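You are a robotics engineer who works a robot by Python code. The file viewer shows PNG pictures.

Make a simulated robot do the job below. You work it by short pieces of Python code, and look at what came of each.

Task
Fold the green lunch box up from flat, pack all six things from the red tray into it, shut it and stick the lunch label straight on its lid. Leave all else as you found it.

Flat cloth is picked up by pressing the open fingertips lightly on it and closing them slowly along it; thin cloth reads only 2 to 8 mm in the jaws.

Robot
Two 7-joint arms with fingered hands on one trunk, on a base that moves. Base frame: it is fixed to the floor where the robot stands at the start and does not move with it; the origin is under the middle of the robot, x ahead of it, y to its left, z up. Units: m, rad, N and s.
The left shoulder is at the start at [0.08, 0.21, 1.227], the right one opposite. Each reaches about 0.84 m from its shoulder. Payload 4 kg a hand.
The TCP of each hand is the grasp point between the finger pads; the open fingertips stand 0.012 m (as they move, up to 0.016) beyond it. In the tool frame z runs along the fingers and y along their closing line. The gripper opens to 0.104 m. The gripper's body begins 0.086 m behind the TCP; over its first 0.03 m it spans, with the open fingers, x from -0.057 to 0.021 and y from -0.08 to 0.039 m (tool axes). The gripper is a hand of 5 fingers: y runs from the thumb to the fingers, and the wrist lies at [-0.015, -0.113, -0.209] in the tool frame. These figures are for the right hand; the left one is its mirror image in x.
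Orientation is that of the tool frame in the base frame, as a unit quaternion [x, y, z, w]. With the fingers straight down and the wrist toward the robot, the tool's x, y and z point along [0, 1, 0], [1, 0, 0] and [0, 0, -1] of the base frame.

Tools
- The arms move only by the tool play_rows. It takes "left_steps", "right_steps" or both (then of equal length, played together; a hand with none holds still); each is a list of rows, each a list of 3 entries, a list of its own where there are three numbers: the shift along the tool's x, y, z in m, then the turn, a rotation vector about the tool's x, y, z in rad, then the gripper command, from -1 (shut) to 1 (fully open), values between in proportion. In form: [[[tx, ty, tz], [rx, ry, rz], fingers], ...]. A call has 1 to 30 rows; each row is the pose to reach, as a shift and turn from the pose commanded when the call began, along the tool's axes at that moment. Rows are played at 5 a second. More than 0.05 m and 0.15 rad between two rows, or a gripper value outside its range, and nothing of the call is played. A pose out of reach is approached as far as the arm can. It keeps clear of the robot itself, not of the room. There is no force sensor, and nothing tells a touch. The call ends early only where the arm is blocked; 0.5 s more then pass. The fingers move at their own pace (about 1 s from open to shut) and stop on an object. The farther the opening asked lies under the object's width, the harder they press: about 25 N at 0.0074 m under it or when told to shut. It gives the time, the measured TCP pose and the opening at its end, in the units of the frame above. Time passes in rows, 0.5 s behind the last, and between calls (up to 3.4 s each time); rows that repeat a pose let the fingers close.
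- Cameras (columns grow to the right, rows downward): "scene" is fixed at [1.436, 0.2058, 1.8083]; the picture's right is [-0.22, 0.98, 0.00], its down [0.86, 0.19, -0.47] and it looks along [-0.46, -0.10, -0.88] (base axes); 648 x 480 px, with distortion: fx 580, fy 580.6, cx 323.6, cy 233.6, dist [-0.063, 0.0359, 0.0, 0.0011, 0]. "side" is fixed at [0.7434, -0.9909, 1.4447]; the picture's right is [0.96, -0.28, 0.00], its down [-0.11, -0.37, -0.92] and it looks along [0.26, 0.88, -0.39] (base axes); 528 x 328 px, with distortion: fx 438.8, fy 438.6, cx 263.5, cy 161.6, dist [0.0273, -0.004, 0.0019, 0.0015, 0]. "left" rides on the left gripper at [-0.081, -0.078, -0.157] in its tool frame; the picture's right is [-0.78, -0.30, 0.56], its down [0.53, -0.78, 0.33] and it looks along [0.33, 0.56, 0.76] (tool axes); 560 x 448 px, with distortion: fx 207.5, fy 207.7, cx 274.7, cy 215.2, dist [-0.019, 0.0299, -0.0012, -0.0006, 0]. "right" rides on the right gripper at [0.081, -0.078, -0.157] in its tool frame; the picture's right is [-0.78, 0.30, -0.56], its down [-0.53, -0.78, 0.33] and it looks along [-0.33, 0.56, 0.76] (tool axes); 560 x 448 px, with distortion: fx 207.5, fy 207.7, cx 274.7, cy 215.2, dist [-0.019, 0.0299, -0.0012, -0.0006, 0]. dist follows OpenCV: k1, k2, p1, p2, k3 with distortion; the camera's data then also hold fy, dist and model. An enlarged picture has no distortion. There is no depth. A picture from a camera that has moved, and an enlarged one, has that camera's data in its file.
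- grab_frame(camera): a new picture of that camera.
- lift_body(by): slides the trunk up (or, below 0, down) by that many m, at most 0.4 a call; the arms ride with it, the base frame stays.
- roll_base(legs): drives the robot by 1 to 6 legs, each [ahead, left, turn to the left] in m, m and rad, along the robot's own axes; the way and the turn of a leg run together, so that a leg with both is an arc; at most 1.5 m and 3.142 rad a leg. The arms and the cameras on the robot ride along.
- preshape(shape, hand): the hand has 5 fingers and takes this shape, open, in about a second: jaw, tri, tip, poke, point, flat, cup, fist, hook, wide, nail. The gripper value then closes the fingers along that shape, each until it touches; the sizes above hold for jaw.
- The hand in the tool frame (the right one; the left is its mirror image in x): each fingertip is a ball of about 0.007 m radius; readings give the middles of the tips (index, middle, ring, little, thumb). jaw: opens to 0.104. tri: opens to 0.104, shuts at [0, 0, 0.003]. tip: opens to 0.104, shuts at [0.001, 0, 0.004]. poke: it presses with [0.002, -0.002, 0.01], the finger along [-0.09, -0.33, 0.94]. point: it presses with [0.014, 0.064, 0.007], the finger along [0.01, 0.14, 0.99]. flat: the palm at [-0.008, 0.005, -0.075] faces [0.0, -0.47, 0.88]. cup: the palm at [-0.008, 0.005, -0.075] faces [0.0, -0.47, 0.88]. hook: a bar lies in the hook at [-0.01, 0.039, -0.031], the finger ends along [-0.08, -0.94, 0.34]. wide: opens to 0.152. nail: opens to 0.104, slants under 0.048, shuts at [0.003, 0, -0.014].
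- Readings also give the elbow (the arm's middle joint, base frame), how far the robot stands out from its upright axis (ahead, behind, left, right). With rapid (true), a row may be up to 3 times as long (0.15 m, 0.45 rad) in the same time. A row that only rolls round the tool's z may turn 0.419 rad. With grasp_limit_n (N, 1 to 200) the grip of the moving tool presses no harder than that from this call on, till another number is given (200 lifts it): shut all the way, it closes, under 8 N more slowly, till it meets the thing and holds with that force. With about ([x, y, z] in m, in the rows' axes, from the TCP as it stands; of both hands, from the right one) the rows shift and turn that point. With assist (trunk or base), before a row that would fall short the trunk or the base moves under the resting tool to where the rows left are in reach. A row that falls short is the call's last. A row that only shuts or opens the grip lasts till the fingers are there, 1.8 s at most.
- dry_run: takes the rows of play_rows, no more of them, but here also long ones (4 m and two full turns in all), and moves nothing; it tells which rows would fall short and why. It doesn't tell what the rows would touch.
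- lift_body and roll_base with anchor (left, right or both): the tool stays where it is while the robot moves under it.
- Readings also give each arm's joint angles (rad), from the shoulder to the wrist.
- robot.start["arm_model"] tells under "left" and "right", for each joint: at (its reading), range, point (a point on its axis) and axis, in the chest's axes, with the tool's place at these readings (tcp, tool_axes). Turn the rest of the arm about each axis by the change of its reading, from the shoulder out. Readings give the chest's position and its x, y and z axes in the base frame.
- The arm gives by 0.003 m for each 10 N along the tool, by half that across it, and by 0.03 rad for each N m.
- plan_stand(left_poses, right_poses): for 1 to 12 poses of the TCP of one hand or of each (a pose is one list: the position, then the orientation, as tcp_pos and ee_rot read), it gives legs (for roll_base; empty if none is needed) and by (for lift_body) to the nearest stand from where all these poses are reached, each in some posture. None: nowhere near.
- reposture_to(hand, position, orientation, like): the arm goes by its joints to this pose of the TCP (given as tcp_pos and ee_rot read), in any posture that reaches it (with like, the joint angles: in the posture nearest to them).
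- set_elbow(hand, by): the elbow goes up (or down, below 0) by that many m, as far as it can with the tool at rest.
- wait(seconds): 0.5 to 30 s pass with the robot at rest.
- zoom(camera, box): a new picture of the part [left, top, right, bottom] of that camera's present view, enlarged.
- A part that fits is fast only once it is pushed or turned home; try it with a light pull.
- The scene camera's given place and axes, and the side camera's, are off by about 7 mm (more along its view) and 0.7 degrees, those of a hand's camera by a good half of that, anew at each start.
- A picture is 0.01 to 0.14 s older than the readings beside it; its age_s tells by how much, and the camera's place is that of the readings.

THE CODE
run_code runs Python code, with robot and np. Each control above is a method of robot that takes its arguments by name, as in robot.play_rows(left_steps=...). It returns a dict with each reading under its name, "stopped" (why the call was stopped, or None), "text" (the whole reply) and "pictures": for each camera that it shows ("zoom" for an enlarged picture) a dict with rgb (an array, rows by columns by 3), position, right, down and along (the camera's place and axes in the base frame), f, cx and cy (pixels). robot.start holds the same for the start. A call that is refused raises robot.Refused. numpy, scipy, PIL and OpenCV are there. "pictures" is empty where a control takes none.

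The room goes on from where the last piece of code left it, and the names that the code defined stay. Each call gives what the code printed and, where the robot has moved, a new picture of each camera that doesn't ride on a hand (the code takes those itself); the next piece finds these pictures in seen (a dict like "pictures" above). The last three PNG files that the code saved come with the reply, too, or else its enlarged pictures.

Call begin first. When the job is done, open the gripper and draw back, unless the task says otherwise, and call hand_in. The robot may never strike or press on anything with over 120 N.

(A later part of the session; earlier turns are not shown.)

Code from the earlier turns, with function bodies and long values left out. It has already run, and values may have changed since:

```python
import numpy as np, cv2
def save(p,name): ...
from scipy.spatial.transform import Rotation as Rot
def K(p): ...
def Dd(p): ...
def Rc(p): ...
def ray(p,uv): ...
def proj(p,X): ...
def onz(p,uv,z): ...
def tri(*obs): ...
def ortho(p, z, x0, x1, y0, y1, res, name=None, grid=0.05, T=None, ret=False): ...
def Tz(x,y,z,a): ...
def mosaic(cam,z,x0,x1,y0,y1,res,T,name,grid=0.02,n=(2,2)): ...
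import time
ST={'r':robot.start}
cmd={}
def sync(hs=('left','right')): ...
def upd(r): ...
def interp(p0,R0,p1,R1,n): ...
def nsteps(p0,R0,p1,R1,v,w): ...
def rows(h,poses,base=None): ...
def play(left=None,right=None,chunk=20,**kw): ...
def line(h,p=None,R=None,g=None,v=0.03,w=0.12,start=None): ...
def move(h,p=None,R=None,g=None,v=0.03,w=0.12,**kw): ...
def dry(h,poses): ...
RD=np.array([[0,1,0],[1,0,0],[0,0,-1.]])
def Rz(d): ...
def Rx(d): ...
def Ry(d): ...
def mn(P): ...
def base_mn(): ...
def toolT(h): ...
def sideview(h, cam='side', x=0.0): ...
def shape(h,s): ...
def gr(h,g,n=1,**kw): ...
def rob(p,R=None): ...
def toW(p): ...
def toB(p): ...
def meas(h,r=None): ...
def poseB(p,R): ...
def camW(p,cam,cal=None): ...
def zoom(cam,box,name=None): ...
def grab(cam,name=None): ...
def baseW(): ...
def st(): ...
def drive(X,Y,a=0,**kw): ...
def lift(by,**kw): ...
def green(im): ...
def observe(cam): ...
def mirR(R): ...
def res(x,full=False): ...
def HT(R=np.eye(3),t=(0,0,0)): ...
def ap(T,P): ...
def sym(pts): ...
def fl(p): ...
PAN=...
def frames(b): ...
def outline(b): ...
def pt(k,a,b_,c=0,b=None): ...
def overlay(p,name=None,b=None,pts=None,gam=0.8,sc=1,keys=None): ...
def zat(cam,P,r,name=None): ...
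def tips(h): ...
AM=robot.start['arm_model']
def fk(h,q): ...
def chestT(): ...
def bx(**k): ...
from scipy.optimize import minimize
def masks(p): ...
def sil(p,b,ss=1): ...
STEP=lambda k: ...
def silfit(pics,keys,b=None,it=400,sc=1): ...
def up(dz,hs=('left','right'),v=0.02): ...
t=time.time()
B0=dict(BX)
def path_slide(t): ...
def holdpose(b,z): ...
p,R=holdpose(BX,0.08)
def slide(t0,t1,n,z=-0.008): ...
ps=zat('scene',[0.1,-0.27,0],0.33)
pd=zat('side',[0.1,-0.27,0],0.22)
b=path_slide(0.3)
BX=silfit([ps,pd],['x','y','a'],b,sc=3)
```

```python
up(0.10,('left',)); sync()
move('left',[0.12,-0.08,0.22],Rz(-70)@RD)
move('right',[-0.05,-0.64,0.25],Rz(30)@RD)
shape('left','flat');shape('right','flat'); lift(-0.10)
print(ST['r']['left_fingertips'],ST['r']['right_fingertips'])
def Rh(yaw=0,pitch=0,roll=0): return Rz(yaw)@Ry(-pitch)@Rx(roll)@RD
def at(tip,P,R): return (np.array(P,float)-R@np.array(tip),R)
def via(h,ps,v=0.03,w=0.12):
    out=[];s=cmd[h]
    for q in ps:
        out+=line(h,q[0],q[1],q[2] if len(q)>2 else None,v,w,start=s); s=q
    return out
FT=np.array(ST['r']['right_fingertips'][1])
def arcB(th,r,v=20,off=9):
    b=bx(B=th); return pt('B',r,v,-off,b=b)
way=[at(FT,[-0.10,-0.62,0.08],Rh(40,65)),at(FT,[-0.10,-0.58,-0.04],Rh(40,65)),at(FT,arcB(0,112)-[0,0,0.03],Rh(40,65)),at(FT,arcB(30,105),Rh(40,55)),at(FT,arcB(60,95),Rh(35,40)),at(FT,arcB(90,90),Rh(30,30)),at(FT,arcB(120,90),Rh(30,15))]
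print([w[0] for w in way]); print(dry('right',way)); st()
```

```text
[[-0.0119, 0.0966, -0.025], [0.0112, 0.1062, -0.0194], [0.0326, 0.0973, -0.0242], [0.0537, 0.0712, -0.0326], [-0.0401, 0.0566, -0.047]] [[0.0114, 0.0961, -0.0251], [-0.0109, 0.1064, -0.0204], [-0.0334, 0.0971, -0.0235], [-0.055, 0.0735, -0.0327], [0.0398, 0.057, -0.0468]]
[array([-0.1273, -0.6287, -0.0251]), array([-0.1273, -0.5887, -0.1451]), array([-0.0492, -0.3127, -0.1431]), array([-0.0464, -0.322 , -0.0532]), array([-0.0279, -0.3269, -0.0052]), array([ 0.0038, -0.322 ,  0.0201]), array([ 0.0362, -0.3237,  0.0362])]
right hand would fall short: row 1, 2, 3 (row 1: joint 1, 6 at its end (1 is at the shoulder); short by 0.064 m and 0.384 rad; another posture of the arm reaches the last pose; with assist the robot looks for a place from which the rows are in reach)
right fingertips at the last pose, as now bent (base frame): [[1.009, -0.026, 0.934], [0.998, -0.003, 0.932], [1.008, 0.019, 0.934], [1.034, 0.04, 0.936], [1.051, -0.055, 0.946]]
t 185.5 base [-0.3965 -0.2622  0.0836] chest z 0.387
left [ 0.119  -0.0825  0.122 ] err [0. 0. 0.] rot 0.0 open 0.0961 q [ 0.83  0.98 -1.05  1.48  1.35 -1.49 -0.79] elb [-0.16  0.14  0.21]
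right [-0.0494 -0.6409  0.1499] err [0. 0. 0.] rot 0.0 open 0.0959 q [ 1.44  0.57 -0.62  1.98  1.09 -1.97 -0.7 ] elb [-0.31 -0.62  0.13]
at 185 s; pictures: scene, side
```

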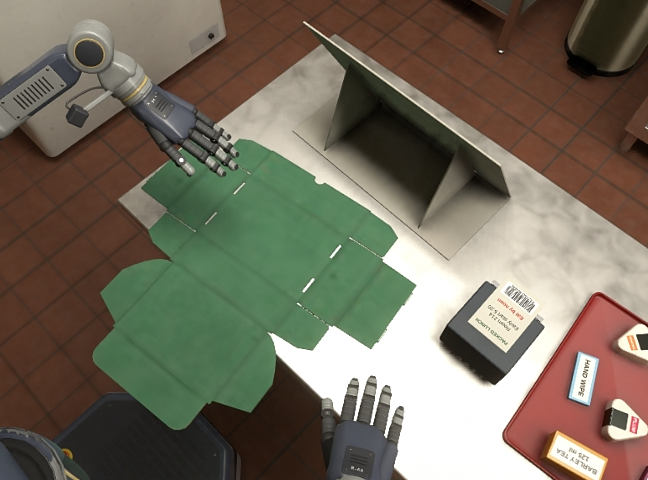

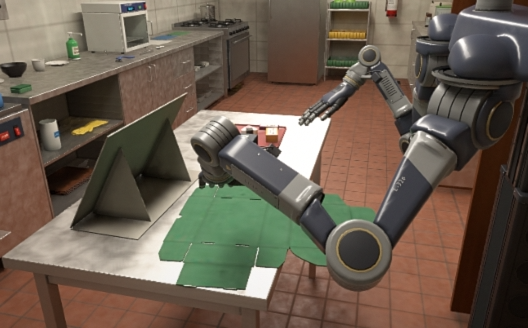

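```python
def rodr(ax,t):
    K_=np.array([[0,-ax[2],ax[1]],[ax[2],0,-ax[0]],[-ax[1],ax[0],0]]); return np.eye(3)+np.sin(t)*K_+(1-np.cos(t))*K_@K_
AMc={}
for h in ('left','right'):
    a=AM[h]; U,_,Vt=np.linalg.svd(np.array(a['tool_axes']).T); ax=np.array(a['axis']);ax/=np.linalg.norm(ax,axis=1)[:,None]
    AMc[h]=(np.array(a['point']),ax,np.array(a['at']),np.array(a['range']),U@Vt,np.array(a['tcp']))
def fk2(h,q,Tc):
    P,A,q0,rg,Rt,pt_=AMc[h]; R=Tc[:3,:3].copy();t=Tc[:3,3].copy();J=[];Ax=[]
    for i in range(7):
        J.append(R@P[i]+t);Ax.append(R@A[i]); r=rodr(A[i],q[i]-q0[i]); t=t+R@(P[i]-r@P[i]);R=R@r
    return R@pt_+t,R@Rt,np.array(J),np.array(Ax)
def ik(h,p,R,q,Tc,it=40,null=0.05):
    rg=AMc[h][3]; q=np.array(q,float); mid=rg.mean(1); hw=(rg[:,1]-rg[:,0])/2
    for k in range(it):
        p0,R0,J,A=fk2(h,q,Tc); e=np.r_[p-p0,0.3*Rot.from_matrix(R@R0.T).as_rotvec()]
        if np.linalg.norm(e)<3e-4 and k>2: break
        Jm=np.vstack([np.cross(A,p0-J).T,0.3*A.T]); u=(q-mid)/hw
        w=1/(1+60*np.maximum(0,np.abs(u)-0.85)); Jw=Jm*w
        Ji=w[:,None]*(Jw.T@np.linalg.inv(Jw@Jw.T+2e-4*np.eye(6)))
        dq=Ji@e+(np.eye(7)-np.linalg.pinv(Jm)@Jm)@(-null*u**5*3)*(k<it-10)
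        dq*=min(1,0.3/np.abs(dq).max()); q=np.clip(q+dq,rg[:,0]+0.02,rg[:,1]-0.02)
    return q,float(np.linalg.norm(e))
def chestAt(X=None,Y=None,z=None,a=None):
    T=chestT().copy()
    for i,v in enumerate((X,Y,z)):
        if v is not None: T[i,3]=v
    if a is not None: T[:3,:3]=Rz(a)
    return T
def iks(h,p,R,Tc,n=12):
    rg=AMc[h][3]; rs=np.random.RandomState(0); out=[]
    for k in range(n):
        q0=ST['r'][h+'_joint angles'] if k==0 else rg.mean(1)+(rs.rand(7)-.5)*0.7*(rg[:,1]-rg[:,0])
        q,e=ik(h,p,R,q0,Tc,it=70)
        if e<1.5e-3: out.append((round(float(np.minimum(q-rg[:,0],rg[:,1]-q).min()),2),q,fk2(h,q,Tc)[2][3]))
    return out
KN=np.array([[0.006,0.024,-0.084],[-0.011,0.028,-0.083],[-0.028,0.024,-0.082],[-0.044,0.015,-0.080],[0.008,-0.036,-0.100]]); FL=[0.092,0.098,0.092,0.078,0.115]
def chain(k,t,L,sgn):
    d=t-k; n=np.linalg.norm(d); e1=d/n; e2=np.array([0,e1[2],-e1[1]])*sgn; e2/=np.linalg.norm(e2)
    ls=np.array([0.47,0.31,0.22])*L; best=None
    for c in np.linspace(0,1.75,36):
        a=np.array([0,-c,-2*c]); P=np.cumsum(np.c_[ls*np.cos(a),ls*np.sin(a)],0); best=P
        if np.linalg.norm(P[-1])<=n: break
    r=np.arctan2(best[-1,1],best[-1,0]); Q=best@np.array([[np.cos(r),-np.sin(r)],[np.sin(r),np.cos(r)]])*min(1.15,n/np.linalg.norm(best[-1]))
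    return [k]+[k+a*e1+b*e2 for a,b in Q[:2]]+[t]
def handsph(h,ft=None):
    ft=np.array(ft if ft is not None else ST['r'][h+'_fingertips'],float).copy(); sx=1 if h=='right' else -1; ft[:,0]*=sx; out=[]
    def cap(n,a,b,r):
        a=np.array(a);b=np.array(b)
        for t in np.linspace(0,1,max(2,int(np.linalg.norm(b-a)/(0.7*r))+1)): out.append((n,a+(b-a)*t,r))
    cap('wrist',[-0.015,-0.113,-0.209],[-0.015,-0.062,-0.14],0.042)
    cap('cam',[0.085,-0.085,-0.166],[0.085,-0.085,-0.166],0.03);cap('cam',[0.085,-0.085,-0.166],[0.02,-0.10,-0.19],0.01)
    for x in(0.005,-0.018,-0.04): cap('palm',[x,-0.045,-0.118],[x,0.018,-0.085],0.018)
    for i,n in enumerate(['index','middle','ring','little','thumb']):
        c=chain(KN[i],ft[i],FL[i],1 if i<4 else -1)
        for j in range(3): cap(n,c[j],c[j+1],(0.0095 if i<4 else 0.013,0.009,0.008)[j])
    return [o[0] for o in out],np.array([o[1] for o in out])*[sx,1,1],np.array([o[2] for o in out])
def armsph(J):
    N=[];P=[];r=[]
    for n,a,b,rr in(('upper',J[1],J[3],0.052),('elbow',J[3],J[3],0.068),('fore',J[3],J[4],0.046),('fore',J[4],J[5],0.046),('wristj',J[5],J[5],0.055)):
        for t in np.linspace(0,1,max(1,int(np.linalg.norm(b-a)/0.03)+1)): N.append(n);P.append(a+(b-a)*t);r.append(rr)
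    return N,np.array(P),np.array(r)
def dpoly(P,T,poly):
    Q=(P-T[:3,3])@T[:3,:3]; A=poly;B=np.roll(poly,-1,0);d=B-A; w=Q[:,None,:2]-A
    t=np.clip((w*d).sum(-1)/(d*d).sum(-1),0,1); de=np.linalg.norm(w-t[...,None]*d,axis=-1).min(1)
    c=((A[:,1]>Q[:,None,1])!=(B[:,1]>Q[:,None,1]))&(Q[:,None,0]<d[:,0]*(Q[:,None,1]-A[:,1])/(d[:,1]+1e-12)+A[:,0]); de[c.sum(1)%2==1]=0
    return np.hypot(de,Q[:,2])
def dbox(P,lo,hi):
    q=np.maximum(np.array(lo)-P,P-np.array(hi)); return np.linalg.norm(np.maximum(q,0),axis=1)+np.minimum(q.max(1),0)
def planeT(o,ex,ey):
    ex=np.array(ex,float);ex/=np.linalg.norm(ex);ey=np.array(ey,float);ey-=ex*(ex@ey);ey/=np.linalg.norm(ey); return HT(np.array([ex,ey,np.cross(ex,ey)]).T,o)
OBST={'table':lambda P:dbox(P,[0.009,-1.25,-0.07],[0.635,0.016,0.0]),'leg':lambda P:dbox(P,[0.02,-0.06,-0.85],[0.08,0.0,0]),
 'printer':lambda P:dbox(P,[0.222,-0.737,0],[0.37,-0.605,0.085]),
 'card':lambda P:dpoly(P,planeT([0.552,-0.535,0],[0,1,0.],[-0.15,0,0.256]),np.array([[0,0],[0.43,0],[0.43,0.3],[0,0.3]]))-0.004,
 'rib':lambda P:np.minimum(*[dpoly(P,planeT([0.365,y,0],[1,0,0],[0,0,1]),np.array([[0,0],[0.187,0],[0.075,0.19]])) for y in(-0.196,-0.448)])-0.003}
def spheres(h,p,R,q=None,Tc=None,hs=None):
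    N,P,r=hs or handsph(h); P=P@R.T+p
    if q is not None:
        N2,P2,r2=armsph(fk2(h,q,Tc if Tc is not None else chestT())[2]); N=N+N2;P=np.vstack([P,P2]);r=np.r_[r,r2]
    return N,P,r
def clear(S_,b=None,other=None,thr=0.008):
    N,P,r=S_; out={}; D={k:f(P)-r for k,f in OBST.items()}
    if b is not False:
        F=frames(b or BX)
        for k in PAN: D[k]=dpoly(P,F[k],np.array(PAN[k][3])/1000.)-r-0.001
    if other is not None: D['other']=(np.linalg.norm(P[:,None]-other[1],axis=-1)-other[2]).min(1)-r
    for k,d in D.items():
        for i in np.where(d<(thr if k!='other' else 0.015))[0]:
            key=N[i]+'-'+k; out[key]=min(out.get(key,99),int(round(d[i]*1000)))
    return out
def check(h,poses,bs=None,Tc=None,q=None,ft=None,other=None,thr=0.008,every=1,show=True):
    Tc=chestT() if Tc is None else Tc; q=np.array(ST['r'][h+'_joint angles']) if q is None else q; hs=handsph(h,ft); rg=AMc[h][3]; prev=None
    for i,ps in enumerate(poses):
        if prev is not None:
            for s_ in interp(prev[0],prev[1],ps[0],ps[1],nsteps(prev[0],prev[1],ps[0],ps[1],0.06,0.3))[:-1]: q,e=ik(h,s_[0],s_[1],q,Tc)
        q,e=ik(h,ps[0],ps[1],q,Tc); prev=ps
        if show and (i%every==0 or i==len(poses)-1):
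            b=bs[i] if isinstance(bs,list) else bs
            print(i,np.round(ps[0],3),'IKERR %.3f'%e if e>0.002 else '','q',np.round(q,1),'elb',np.round(fk2(h,q,Tc)[2][3],2),clear(spheres(h,ps[0],ps[1],q,Tc,hs),b,other,thr))
    return q
def cur(h): return spheres(h,*meas(h),q=ST['r'][h+'_joint angles'])
for Tc in (chestT(),chestAt(X=-0.46,Y=-0.2),chestAt(X=-0.42,Y=-0.12)):
  for yaw in (0,20,40):
    p,R=at(FT,arcB(0,112)-[0,0,0.02],Rh(yaw,65)); o=iks('right',p,R,Tc,6); o.sort(key=lambda a:-a[0]); print(Tc[:3,3],yaw,[(a,np.round(q,1),np.round(e,2)) for a,q,e in o[:1]])
```

```text
[-0.393  -0.2627  0.3873] 0 [(0.37, array([-0.7, -0. , -0.6,  0.6,  1.3,  1.6, -0.6]), array([-0.32, -0.49,  0.09]))]
[-0.393  -0.2627  0.3873] 20 [(0.73, array([-0.3, -0.2, -0.3,  0.8,  0.2,  1.3, -0.2]), array([-0.4 , -0.51,  0.1 ]))]
[-0.393  -0.2627  0.3873] 40 [(0.7, array([-0.5, -0.2,  0.3,  0.8, -0.4,  1.3,  0.3]), array([-0.39, -0.51,  0.1 ]))]
[-0.46   -0.2     0.3873] 0 [(0.64, array([-0.7, -0.1, -0.1,  0.7,  0.8,  1.4, -0.4]), array([-0.42, -0.44,  0.09]))]
[-0.46   -0.2     0.3873] 20 [(0.69, array([-0.4, -0.2,  0.2,  0.7, -0.1,  1.2,  0.1]), array([-0.44, -0.43,  0.09]))]
[-0.46   -0.2     0.3873] 40 [(0.52, array([ 0.2,  0. ,  0.2,  0.6, -1.1,  1.5,  0.5]), array([-0.39, -0.4 ,  0.09]))]
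[-0.42   -0.12    0.3873] 0 [(0.72, array([-0.2, -0.3, -0.1,  0.8,  0.2,  1.3, -0.1]), array([-0.44, -0.35,  0.1 ]))]
[-0.42   -0.12    0.3873] 20 [(0.66, array([-0.4, -0.3,  0.5,  0.7, -0.4,  1.3,  0.3]), array([-0.43, -0.36,  0.1 ]))]
[-0.42   -0.12    0.3873] 40 [(0.27, array([ 1. ,  0.1, -0.1,  0.5,  1.7, -1.7, -2.5]), array([-0.34, -0.33,  0.09]))]
at 185 s; pictures: none, as the robot has not moved
```

```python
way=[at(FT,[0.03,-0.62,0.16],Rh(0,20)),at(FT,[0.0,-0.62,0.07],Rh(0,45)),at(FT,[-0.025,-0.62,-0.03],Rh(0,62)),at(FT,[-0.03,-0.45,-0.04],Rh(12,65)),at(FT,arcB(0,116)-[0,0,0.02],Rh(20,65))]
def foldB(th):
    r=np.interp(th,[0,30,60,90,130],[116,108,98,92,92]); R=Rh(20,np.interp(th,[0,30,60,90,130],[65,55,42,30,15]))
    return at(FT,arcB(th,r),R)
ths=[0,10,20,30,45,60,75,90,105,120]
FTL=np.array(ST['r']['left_fingertips'][1])
def holdL(z): 
    P=pt('base',-25,-50); P[2]=z; return at(FTL,P,Rh(BX['a']+90-360,0,0))
ql=check('left',[holdL(0.08),holdL(0.01)])
oth=spheres('left',*holdL(0.01),q=ql)
for th in (90,105,120,130): print(th,clear(oth,bx(B=th)))
q=check('right',way)
q=check('right',[foldB(t) for t in ths],[bx(B=t) for t in ths],q=q,other=oth)
print(dry('right',way+[foldB(t) for t in ths]))
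```

```text
0 [ 0.158 -0.102  0.061]  q [ 0.6  1.  -1.1  1.1  1.4 -1.4 -1.2] elb [-0.12  0.11  0.22] {}
1 [ 0.158 -0.102 -0.009]  q [ 0.6  0.9 -1.1  1.   1.4 -1.3 -1.3] elb [-0.13  0.09  0.2 ] {'index-table': 8, 'middle-table': 2, 'ring-table': 7, 'index-base': 6, 'middle-base': 0, 'ring-base': 5}
90 {'index-table': 8, 'middle-table': 2, 'ring-table': 7, 'index-base': 6, 'middle-base': 0, 'ring-base': 5}
105 {'index-table': 8, 'middle-table': 2, 'ring-table': 7, 'index-base': 6, 'middle-base': 0, 'ring-base': 5}
120 {'index-table': 8, 'middle-table': 2, 'ring-table': 7, 'index-base': 6, 'middle-base': 0, 'ring-base': 5, 'wrist-DN': 8}
130 {'index-table': 8, 'middle-table': 2, 'ring-table': 7, 'index-base': 6, 'middle-base': 0, 'ring-base': 5, 'thumb-B': 8, 'wrist-DN': -1, 'palm-DN': -11, 'thumb-DN': 7}
0 [-0.063 -0.609  0.104]  q [ 0.9 -0.2  0.1  2.3  0.9 -1.5 -0.9] elb [-0.36 -0.4   0.1 ] {}
1 [-0.061 -0.609 -0.02 ]  q [ 1.  -0.4  0.2  1.7  1.6 -1.2 -1.9] elb [-0.39 -0.35  0.12] {}
2 [-0.057 -0.609 -0.134]  q [ 1.  -0.1  0.3  0.7  1.9 -1.6 -2.5] elb [-0.34 -0.43  0.09] {}
3 [-0.058 -0.445 -0.145]  q [ 1.  -0.3 -0.   0.7  2.  -1.6 -2.7] elb [-0.37 -0.39  0.1 ] {}
4 [-0.054 -0.303 -0.133]  q [ 1.3 -0.5 -0.3  0.8  1.8 -1.6 -2.9] elb [-0.36 -0.33  0.13] {}
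0 [-0.054 -0.303 -0.113]  q [ 1.2 -0.5 -0.3  0.9  1.9 -1.5 -2.8] elb [-0.39 -0.32  0.14] {'index-L': 7, 'middle-L': 0, 'ring-L': 7}
1 [-0.057 -0.305 -0.092]  q [ 1.  -0.6 -0.3  1.1  2.  -1.3 -2.7] elb [-0.43 -0.32  0.15] {'middle-L': 0, 'ring-L': 7}
2 [-0.057 -0.306 -0.071]  q [ 0.9 -0.7 -0.3  1.3  2.  -1.2 -2.7] elb [-0.45 -0.32  0.17] {'middle-L': 0, 'ring-L': 7}
3 [-0.053 -0.307 -0.052]  q [ 0.8 -0.8 -0.3  1.5  2.  -1.1 -2.6] elb [-0.47 -0.32  0.18] {'middle-L': 0, 'ring-L': 6}
4 [-0.045 -0.308 -0.026]  q [ 0.7 -0.8 -0.3  1.7  1.9 -0.8 -2.4] elb [-0.49 -0.32  0.2 ] {'middle-L': 0, 'ring-L': 6}
5 [-0.032 -0.309 -0.005]  q [ 0.6 -0.8 -0.4  1.8  1.6 -0.6 -2.2] elb [-0.51 -0.34  0.2 ] {'middle-L': 0, 'ring-L': 5}
6 [-0.017 -0.309  0.011]  q [ 0.6 -0.8 -0.5  2.   1.1 -0.4 -1.6] elb [-0.51 -0.36  0.18] {'middle-L': 0, 'ring-L': 5}
7 [-0.    -0.308  0.022]  q [ 0.8 -0.8 -0.7  2.   0.7 -0.6 -1.3] elb [-0.48 -0.32  0.18] {'middle-L': 0, 'ring-L': 5}
8 [ 0.017 -0.307  0.03 ]  q [ 1.  -0.8 -0.9  2.   0.3 -0.7 -1.1] elb [-0.44 -0.29  0.18] {'middle-L': 0, 'ring-L': 4}
9 [ 0.035 -0.306  0.032]  q [ 1.2 -0.7 -1.1  2.   0.1 -0.9 -0.9] elb [-0.41 -0.28  0.17] {'middle-L': 0, 'ring-L': 4}
every row is in reach
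right fingertips at the last pose, as now bent (base frame): [[1.004, -0.027, 0.935], [0.997, -0.003, 0.934], [1.011, 0.017, 0.935], [1.04, 0.034, 0.936], [1.041, -0.063, 0.944]]
at 185 s; pictures: scene, side
```

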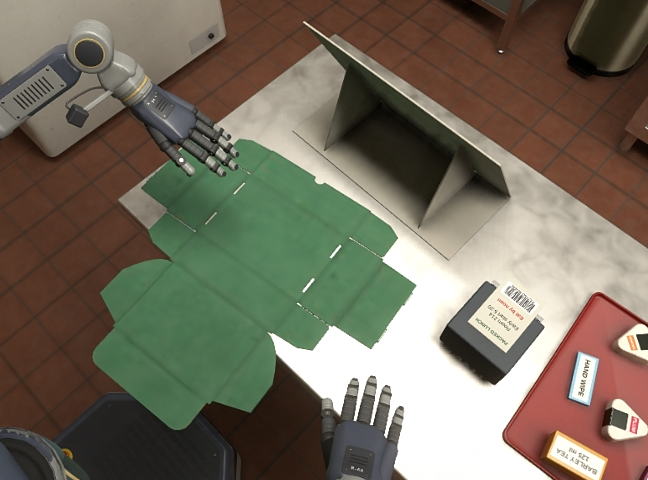

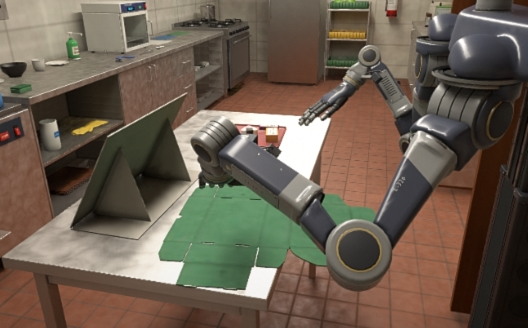

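```python
play(right=via('right',way[:3])); st()
q=check('right',way[3:])
q=check('right',[foldB(t) for t in ths],[bx(B=t) for t in ths],q=q,other=oth,every=3)
```

```text
t 189.1 base [-0.3965 -0.2622  0.0836] chest z 0.387
left [ 0.1184 -0.0817  0.1208] err [-0.6  0.8 -1.2] rot 0.002 open 0.0961 q [ 0.83  0.98 -1.05  1.47  1.35 -1.49 -0.79] elb [-0.16  0.14  0.21]
right [-0.0581 -0.6089 -0.1336] err [-1.2  0.2 -0.1] rot 0.004 open 0.0959 q [ 1.54 -0.09 -0.08  0.74  1.75 -1.63 -2.49] elb [-0.32 -0.42  0.09]
0 [-0.058 -0.445 -0.145]  q [ 1.5 -0.3 -0.1  0.7  1.7 -1.7 -2.7] elb [-0.33 -0.37  0.1 ] {}
1 [-0.054 -0.303 -0.133]  q [ 1.4 -0.5 -0.3  0.8  1.7 -1.6 -2.9] elb [-0.35 -0.32  0.13] {}
0 [-0.054 -0.303 -0.113]  q [ 1.2 -0.5 -0.3  0.9  1.8 -1.5 -2.8] elb [-0.38 -0.31  0.14] {'index-L': 7, 'middle-L': 0, 'ring-L': 7}
3 [-0.053 -0.307 -0.052]  q [ 0.9 -0.8 -0.3  1.5  1.9 -1.1 -2.6] elb [-0.46 -0.3   0.19] {'middle-L': 0, 'ring-L': 6}
6 [-0.017 -0.309  0.011]  q [ 0.7 -0.8 -0.5  2.   1.1 -0.6 -1.7] elb [-0.49 -0.32  0.19] {'middle-L': 0, 'ring-L': 5}
9 [ 0.035 -0.306  0.032]  q [ 1.3 -0.8 -1.1  2.   0.1 -0.9 -1. ] elb [-0.4  -0.27  0.18] {'middle-L': 0, 'ring-L': 4}
at 189 s; pictures: scene, side
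```

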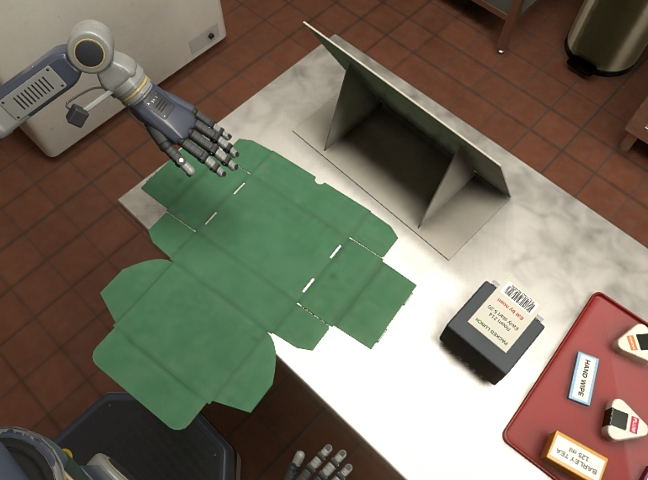

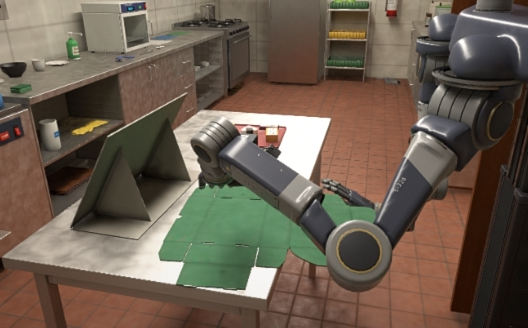

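```python
def foldB(th):
    r=np.interp(th,[0,30,60,90,130],[122,112,100,92,92]); R=Rh(8,np.interp(th,[0,30,60,90,130],[63,55,42,30,15]))
    return at(FT,arcB(th,r,v=55),R)
w2=[at(FT,[-0.03,-0.47,-0.04],Rh(5,63)),(foldB(0)[0]-[0,0,0.02],foldB(0)[1])]
q=check('right',w2,thr=0.03)
q=check('right',[foldB(t) for t in ths],[bx(B=t) for t in ths],q=q,other=oth,every=3,thr=0.02)
print(dry('right',w2+[foldB(t) for t in ths]))
def press(h,fpose,z0,z1,dz=0.002,amt=0.003,show=False):
    # lower until the hand lags its aim by amt; returns the aim height
    move(h,*fpose(z0),v=0.015); sync([h]); move(h,*fpose(z0)); e0=(meas(h)[0]-cmd[h][0])[2]; z=z0
    while z>z1:
        z-=dz; move(h,*fpose(z)); e=(meas(h)[0]-cmd[h][0])[2]-e0
        if show: print(round(z,4),round(e*1000,1),np.round(tips(h)[:,2]*1000,1))
        if e>amt: break
    print('press',h,'aim',round(z,4),'lag',round(e*1000,1),'tips z',np.round(tips(h)[:,2]*1000,1)); return z
move('left',*holdL(0.08)); sync(['left'])
zL=press('left',holdL,0.016,0.0,show=True)
play(right=via('right',w2,v=0.02)); st(); print(tips('right'))
```

```text
0 [-0.061 -0.462 -0.144]  q [ 1.4 -0.3 -0.1  0.8  1.7 -1.7 -2.7] elb [-0.33 -0.35  0.11] {}
1 [-0.059 -0.333 -0.132]  q [ 1.5 -0.6 -0.2  0.8  1.7 -1.6 -2.9] elb [-0.34 -0.29  0.15] {'middle-table': 28, 'index-L': 27, 'middle-L': 20, 'ring-L': 27}
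0 [-0.059 -0.333 -0.112]  q [ 1.3 -0.6 -0.2  1.   1.8 -1.5 -2.8] elb [-0.37 -0.29  0.16] {'index-L': 7, 'middle-L': 0, 'ring-L': 7}
3 [-0.052 -0.333 -0.05 ]  q [ 1.  -0.9 -0.3  1.5  2.  -1.1 -2.7] elb [-0.45 -0.27  0.2 ] {'index-L': 9, 'middle-L': 0, 'ring-L': 9}
6 [-0.014 -0.328  0.012]  q [ 0.7 -0.9 -0.6  1.9  1.3 -0.3 -1.9] elb [-0.51 -0.32  0.21] {'middle-B': 16, 'index-L': 10, 'middle-L': 0, 'ring-L': 10}
9 [ 0.037 -0.321  0.032]  q [ 1.3 -1.  -1.   2.  -0.  -0.7 -1. ] elb [-0.4  -0.23  0.23] {'index-B': 14, 'middle-B': 12, 'ring-B': 14, 'index-L': 9, 'middle-L': 0, 'ring-L': 8}
right hand would fall short: row 9, 10, 11, 12 (row 9: the arm would meet the robot's body; short by 0.01 m and 0.052 rad; another posture of the arm reaches the last pose; with assist the robot looks for a place from which the rows are in reach)
right fingertips at the last pose, as now bent (base frame): [[1.012, 0.004, 0.934], [1.011, 0.029, 0.934], [1.028, 0.046, 0.935], [1.06, 0.055, 0.936], [1.042, -0.039, 0.944]]
0.014 -0.2 [21.5 15.9 20.7 29.7 43.4]
0.012 -1.9 [17.8 12.2 17.  26.  39.7]
0.01 -0.7 [17.  11.4 16.2 24.4 38.9]
0.008 -2.1 [13.6  8.  12.8 21.  35.5]
0.006 -0.8 [13.3  9.4 12.5 21.1 35. ]
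0.004 -0.0 [12.2  8.6 11.5 20.1 33.8]
0.002 2.4 [12.6 10.1 11.9 20.6 34.1]
0.0 2.5 [11.6  8.7 11.  19.4 32.7]
press left aim 0.0 lag 2.5 tips z [11.6  8.7 11.  19.4 32.7]
t 200.5 base [-0.3965 -0.2622  0.0836] chest z 0.387
left [ 0.1575 -0.1035 -0.015 ] err [-0.4 -1.1  4.4] rot 0.028 open 0.0961 q [ 0.6   0.9  -1.07  0.96  1.4  -1.32 -1.33] elb [-0.13  0.09  0.19]
right [-0.0605 -0.3328 -0.1328] err [-2.   0.7 -0.7] rot 0.006 open 0.0959 q [ 1.49 -0.58 -0.13  0.83  1.64 -1.65 -2.88] elb [-0.33 -0.29  0.15]
[[-0.0395 -0.3175 -0.0357]
 [-0.0285 -0.3394 -0.0289]
 [-0.0323 -0.3627 -0.0358]
 [-0.0483 -0.3855 -0.0552]
 [-0.0814 -0.2957 -0.0606]]
at 201 s; pictures: scene, side
```

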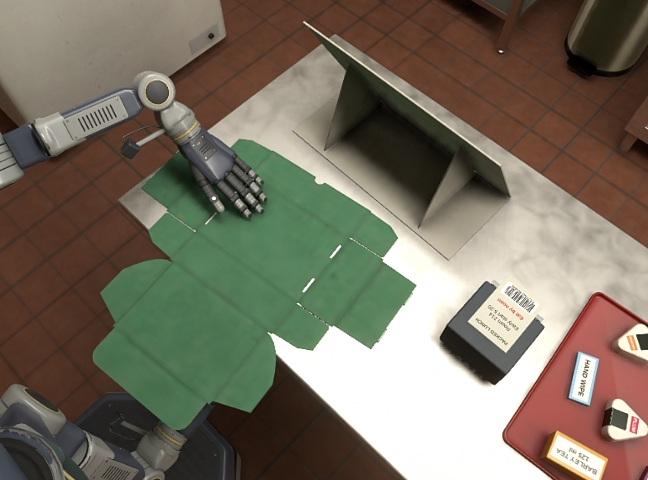

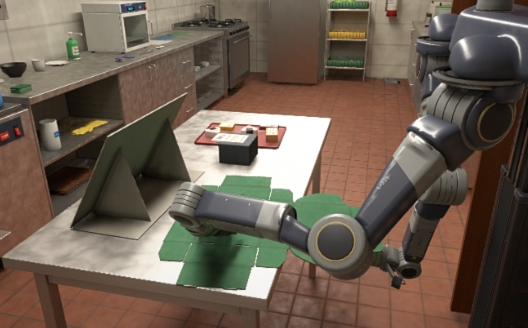

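```python
def foldB(th):
    r=np.interp(th,[0,30,60,90,130],[122,112,100,92,92]); R=Rh(np.interp(th,[0,30,60,90],[8,20,30,33]),np.interp(th,[0,30,60,90,130],[63,52,38,27,15]))
    return at(FT,arcB(th,r,v=np.interp(th,[0,60],[55,45])),R)
print(dry('right',[foldB(t) for t in ths]))
q=check('right',[foldB(t) for t in ths],[bx(B=t) for t in ths],other=oth,every=2,thr=0.008)
play(right=via('right',[foldB(t) for t in np.arange(0,46,3)],v=0.01)); st()
ps=zat('scene',[0.1,-0.27,0.05],0.3);pd=zat('side',[0.05,-0.27,0.08],0.22)
BX=silfit([ps,pd],['B','L','x','y','a'],bx(B=45))
overlay(ps,'s.png',sc=1.3);overlay(pd,'d.png',sc=1.5);
```

```text
every row is in reach
right fingertips at the last pose, as now bent (base frame): [[1.019, -0.002, 0.935], [1.007, 0.02, 0.934], [1.016, 0.043, 0.935], [1.041, 0.065, 0.935], [1.064, -0.029, 0.945]]
0 [-0.059 -0.333 -0.112]  q [ 1.4 -0.6 -0.2  1.   1.8 -1.6 -2.8] elb [-0.36 -0.28  0.16] {'index-L': 7, 'middle-L': 0, 'ring-L': 7}
2 [-0.062 -0.337 -0.067]  q [ 0.9 -0.7 -0.2  1.4  2.  -1.2 -2.6] elb [-0.45 -0.3   0.18] {'middle-L': 0, 'ring-L': 7}
4 [-0.048 -0.343 -0.02 ]  q [ 0.7 -0.8 -0.2  1.8  1.7 -0.9 -2.1] elb [-0.49 -0.33  0.18] {'middle-L': 0, 'ring-L': 4}
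6 [-0.014 -0.35   0.017]  q [ 0.5 -0.6 -0.3  2.   1.  -0.8 -1.4] elb [-0.47 -0.39  0.14] {'middle-L': 0, 'ring-L': 0}
8 [ 0.026 -0.352  0.033]  q [ 0.5 -0.3 -0.5  2.   0.6 -1.  -0.9] elb [-0.41 -0.42  0.1 ] {'middle-L': 0, 'ring-L': -1}
9 [ 0.045 -0.352  0.033]  q [ 0.5 -0.1 -0.5  2.   0.5 -1.1 -0.7] elb [-0.37 -0.45  0.09] {'middle-L': 0, 'ring-L': -1}
t 204.4 base [-0.3965 -0.2622  0.0836] chest z 0.386
left [ 0.1579 -0.1052 -0.013 ] err [ 0.  -2.8  6.4] rot 0.037 open 0.0 q [ 0.6   0.9  -1.06  0.96  1.41 -1.32 -1.34] elb [-0.13  0.09  0.19]
right [-0.0489 -0.3416 -0.0211] err [-1.3  1.5 -1. ] rot 0.005 open 0.0959 q [ 1.37 -0.89 -0.26  1.78  1.25 -1.42 -2.21] elb [-0.37 -0.23  0.21]
sil {'B': 40.3, 'L': -1.4, 'x': 0.1671, 'y': -0.2582, 'a': 188.6} cost 5679
at 204 s; pictures: scene, side, s.png, d.png
```

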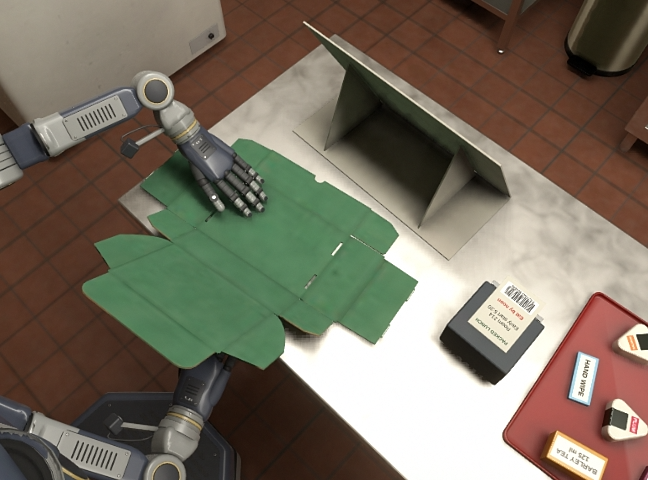

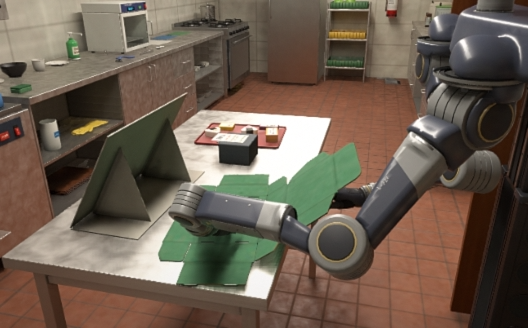

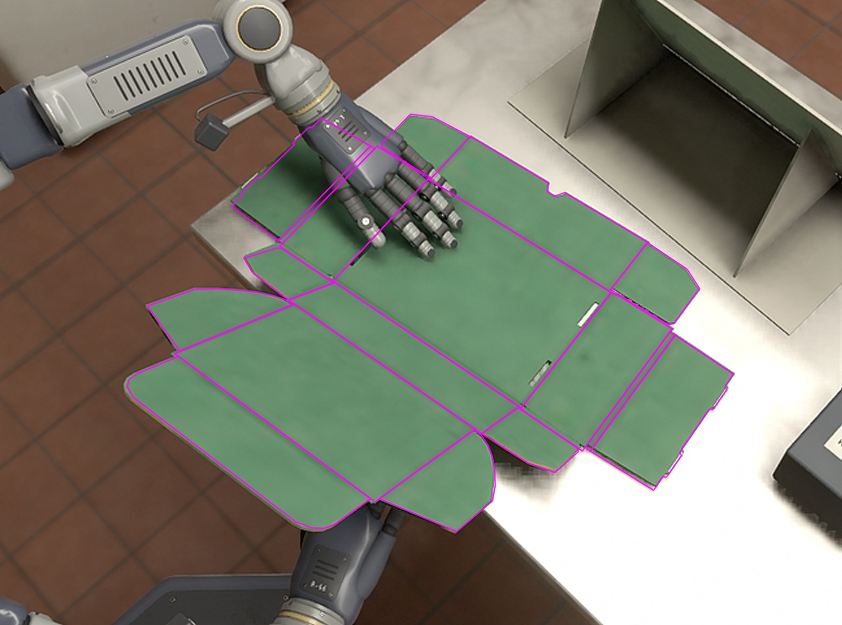

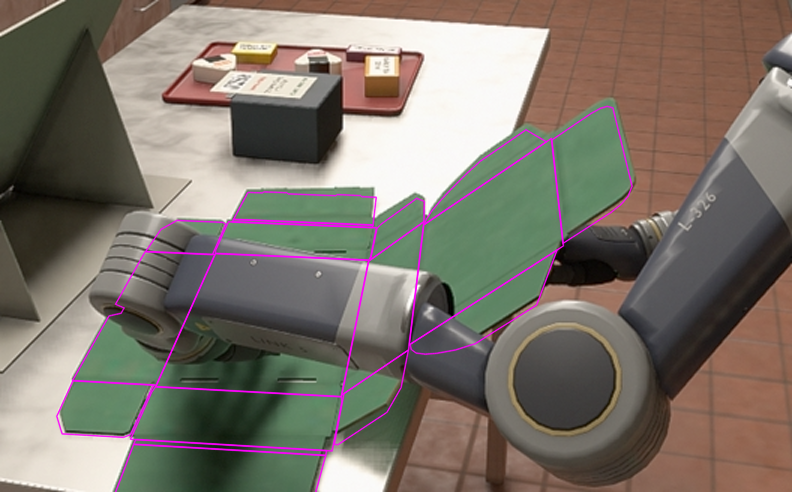

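```python
BX=silfit([ps,pd],['B','L','x','y','a','z','rx','ry'],BX,it=700)
print(dry('right',[foldB(t) for t in (60,75,90,105,120)]))
play(right=via('right',[foldB(t) for t in np.arange(48,91,3)],v=0.01)); st()
ps=zat('scene',[0.1,-0.27,0.1],0.3);pd=zat('side',[0.1,-0.27,0.12],0.25)
BX=silfit([ps,pd],['B','L','x','y','a','z','rx','ry'],bx(B=88),it=700)
overlay(ps,'s.png',sc=1.3);overlay(pd,'d.png',sc=1.5);
```

```text
sil {'B': 40.4, 'L': -2.1, 'x': 0.1656, 'y': -0.259, 'a': 188.6, 'z': 0.0046, 'rx': 0.1, 'ry': -0.5} cost 4607
every row is in reach
right fingertips at the last pose, as now bent (base frame): [[1.017, -0.001, 0.94], [1.007, 0.021, 0.932], [1.014, 0.044, 0.94], [1.039, 0.066, 0.941], [1.062, -0.027, 0.95]]
t 208.1 base [-0.3965 -0.2622  0.0836] chest z 0.387
left [ 0.1591 -0.1047 -0.014 ] err [ 1.3 -2.3  5.4] rot 0.03 open 0.0961 q [ 0.6   0.9  -1.06  0.96  1.4  -1.31 -1.33] elb [-0.14  0.09  0.19]
right [ 0.0073 -0.3527  0.032 ] err [-1.1  1.1  0. ] rot 0.007 open 0.0959 q [ 1.45 -0.78 -0.78  2.06  0.62 -1.33 -1.58] elb [-0.36 -0.26  0.18]
sil {'B': 91.0, 'L': -0.7, 'x': 0.1684, 'y': -0.258, 'a': 189.2, 'z': -0.0006, 'rx': -0.0, 'ry': 0.7} cost 4364
at 208 s; pictures: scene, side, s.png, d.png
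```

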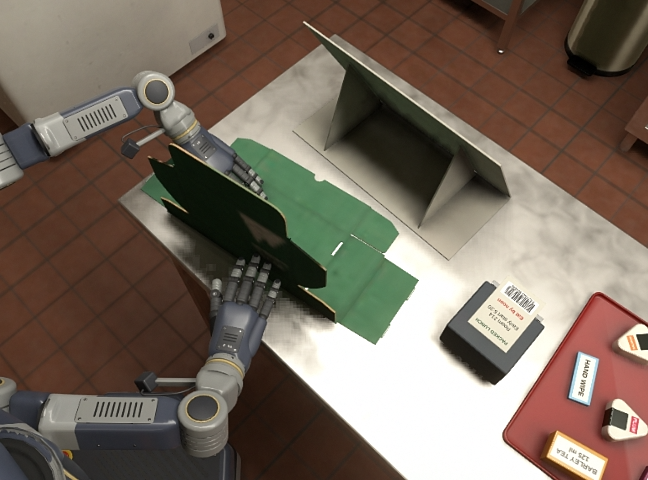

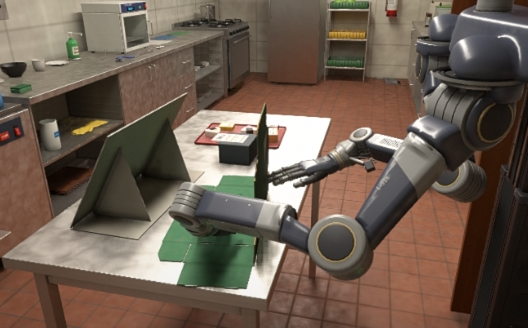

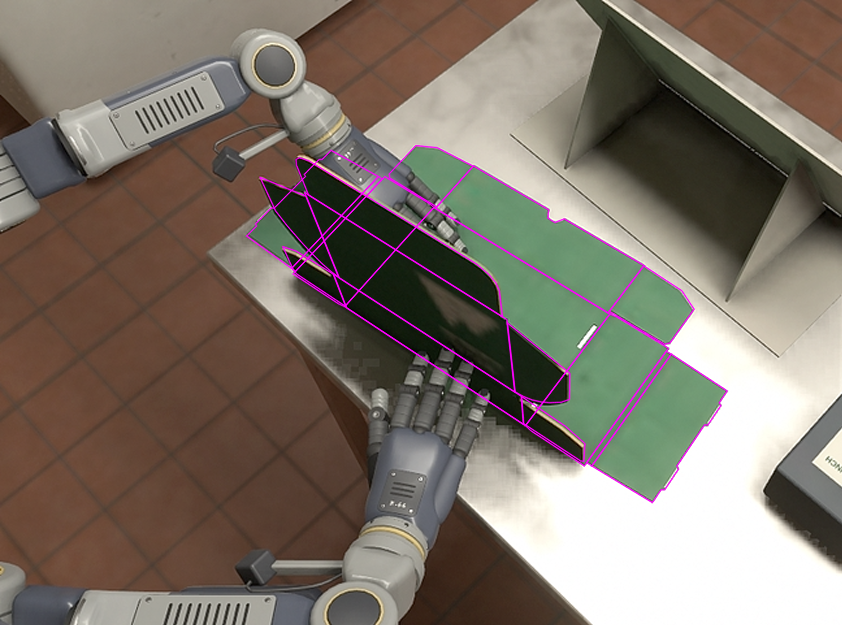

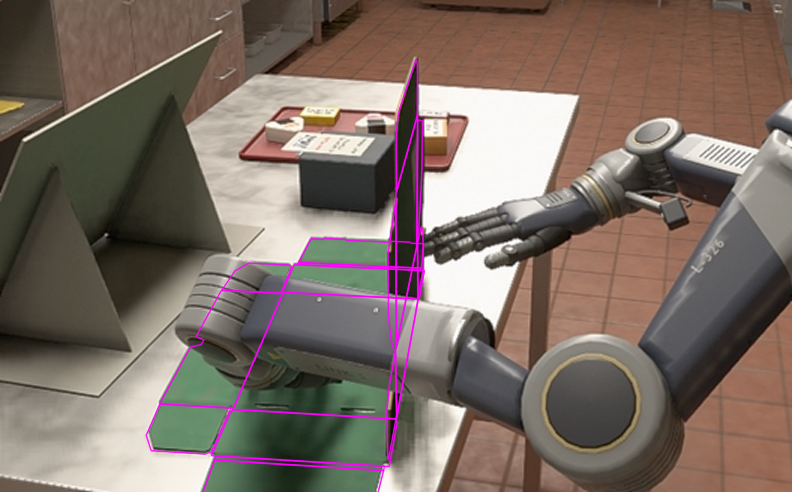

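```python
BX.update(z=0,rx=0,ry=0)
play(right=via('right',[foldB(t) for t in np.arange(85,44,-5)],v=0.015)); 
ps=zat('scene',[0.1,-0.27,0.1],0.3);pd=zat('side',[0.1,-0.27,0.12],0.25)
bs=[silfit([ps,pd],['B','L'],bx(B=a,L=0),it=100) for a in (55,75)]
BX=silfit([ps,pd],['B','L','x','y','a'],bs[0])
overlay(pd,'d.png',sc=1.5,pts=tips('right'));
```

```text
sil {'B': 47.5, 'L': -1.2} cost 3719
sil {'B': 47.6, 'L': -1.4} cost 3721
sil {'B': 46.8, 'L': -0.5, 'x': 0.1689, 'y': -0.258, 'a': 189.0} cost 3640
at 210 s; pictures: scene, side, d.png
```

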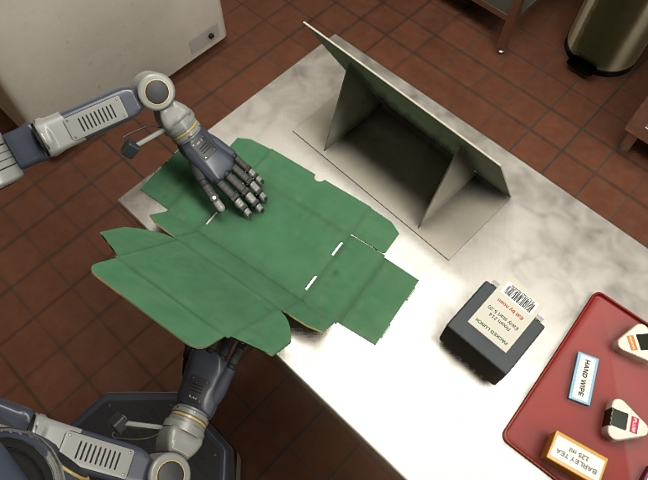

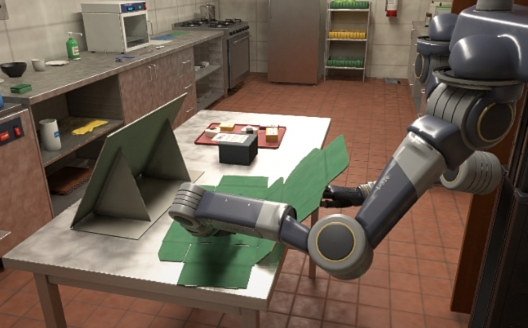

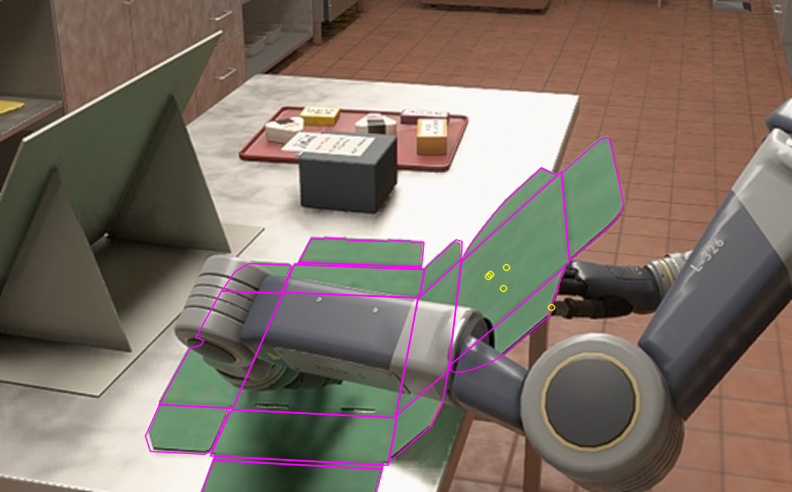

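```python
play(right=via('right',[foldB(t) for t in np.arange(40,9,-5)],v=0.015)); 
def look(keys,b=None,c=(0.1,-0.27,0.1),r=(0.3,0.25),extra=(),it=400,sc=1,show=True):
    global BX,ps,pd
    ps=zat('scene',c,r[0]);pd=zat('side',c,r[1])
    if keys: BX=silfit([ps,pd]+[grab(e) for e in extra],keys,b or BX,it=it,sc=sc)
    elif b: BX=b
    if show: overlay(ps,'s.png',sc=1.3);overlay(pd,'d.png',sc=1.5)
look(['B','L'],bx(B=40),show=False)
upd(robot.wait(seconds=5)); look(['B','L'])
```

```text
sil {'B': 47.2, 'L': -0.9} cost 3581
sil {'B': 47.2, 'L': -1.0} cost 3590
at 217 s; pictures: scene, side, s.png, d.png
```

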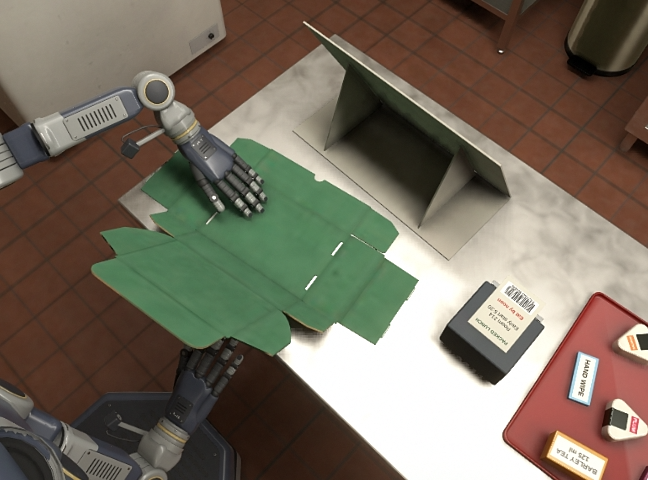

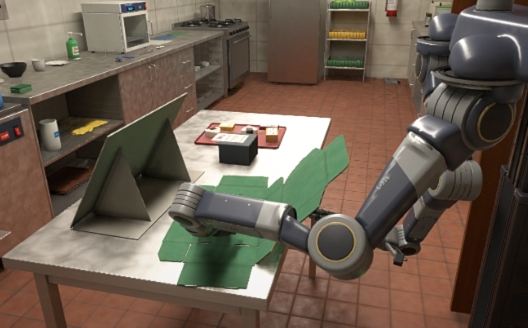

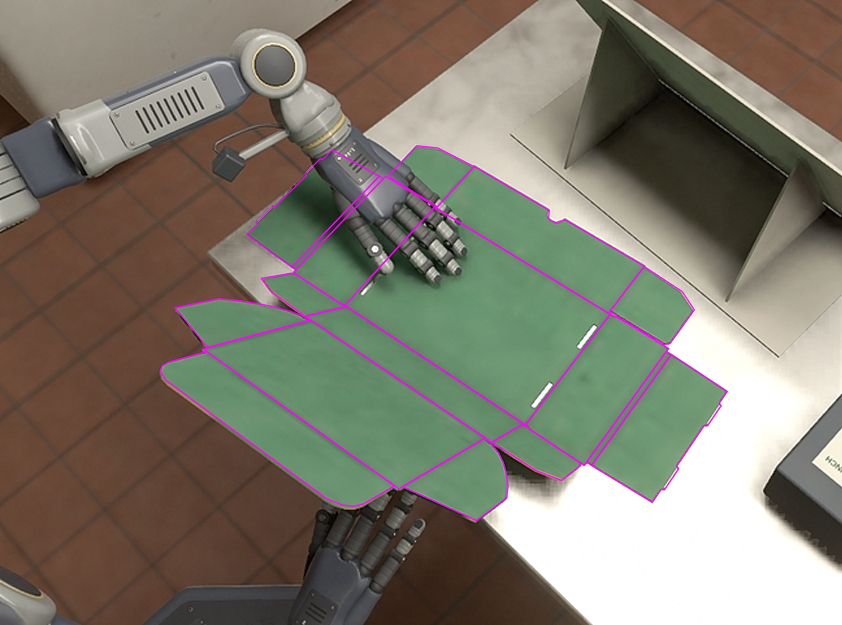

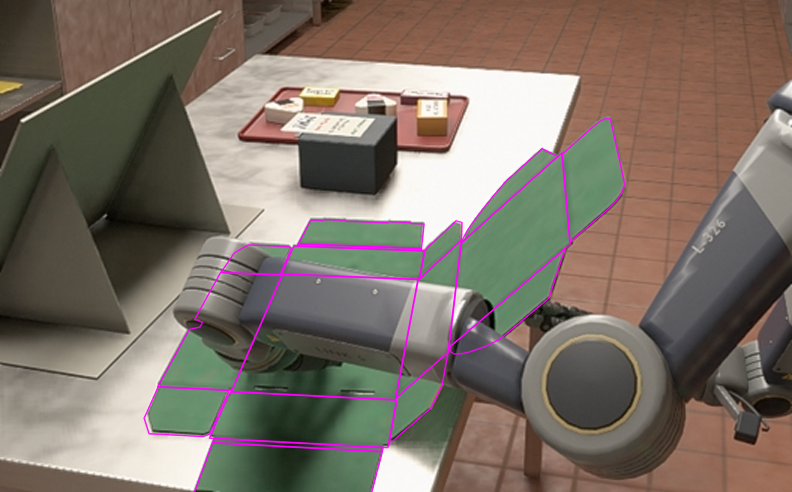

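```python
for th in (110,118,125): print(th,clear(cur('left'),bx(B=th),thr=0.015))
print(dry('right',[foldB(t) for t in (45,60,75,90,105,118)]))
play(right=via('right',[foldB(t) for t in np.arange(20,119,7)],v=0.015)); st()
look(['B','L','x','y','a'],bx(B=118),show=False); overlay(pd,'d1.png',sc=1.5)
play(right=via('right',[foldB(t) for t in np.arange(111,44,-7)],v=0.015)); 
look(['B','L','x','y','a'],bx(B=70))
```

```text
110 {'index-table': 4, 'middle-table': 0, 'ring-table': 4, 'little-table': 13, 'index-base': 2, 'middle-base': -2, 'ring-base': 2, 'little-base': 11, 'little-F': 14}
118 {'index-table': 4, 'middle-table': 0, 'ring-table': 4, 'little-table': 13, 'index-base': 2, 'middle-base': -2, 'ring-base': 2, 'little-base': 11, 'little-F': 14}
125 {'index-table': 4, 'middle-table': 0, 'ring-table': 4, 'little-table': 13, 'index-base': 2, 'middle-base': -2, 'ring-base': 2, 'little-base': 11, 'little-F': 14, 'wrist-DN': 5, 'palm-DN': 5}
every row is in reach
right fingertips at the last pose, as now bent (base frame): [[1.017, -0.001, 0.936], [1.005, 0.022, 0.934], [1.016, 0.043, 0.93], [1.04, 0.066, 0.934], [1.062, -0.027, 0.945]]
t 221.0 base [-0.3965 -0.2622  0.0836] chest z 0.388
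left [ 0.1588 -0.103  -0.0146] err [ 1.  -0.6  4.8] rot 0.029 open 0.0961 q [ 0.6   0.9  -1.07  0.96  1.4  -1.31 -1.33] elb [-0.14  0.09  0.19]
right [ 0.0478 -0.3496  0.033 ] err [ 0.1  2.  -0.2] rot 0.007 open 0.0959 q [ 1.6  -0.66 -1.14  1.98  0.32 -1.3  -1.28] elb [-0.33 -0.28  0.16]
sil {'B': 116.6, 'L': 3.5, 'x': 0.169, 'y': -0.2578, 'a': 189.0} cost 2394
sil {'B': 44.9, 'L': 42.8, 'x': 0.1686, 'y': -0.2576, 'a': 189.0} cost 4976
at 224 s; pictures: scene, side, d1.png, s.png, d.png
```

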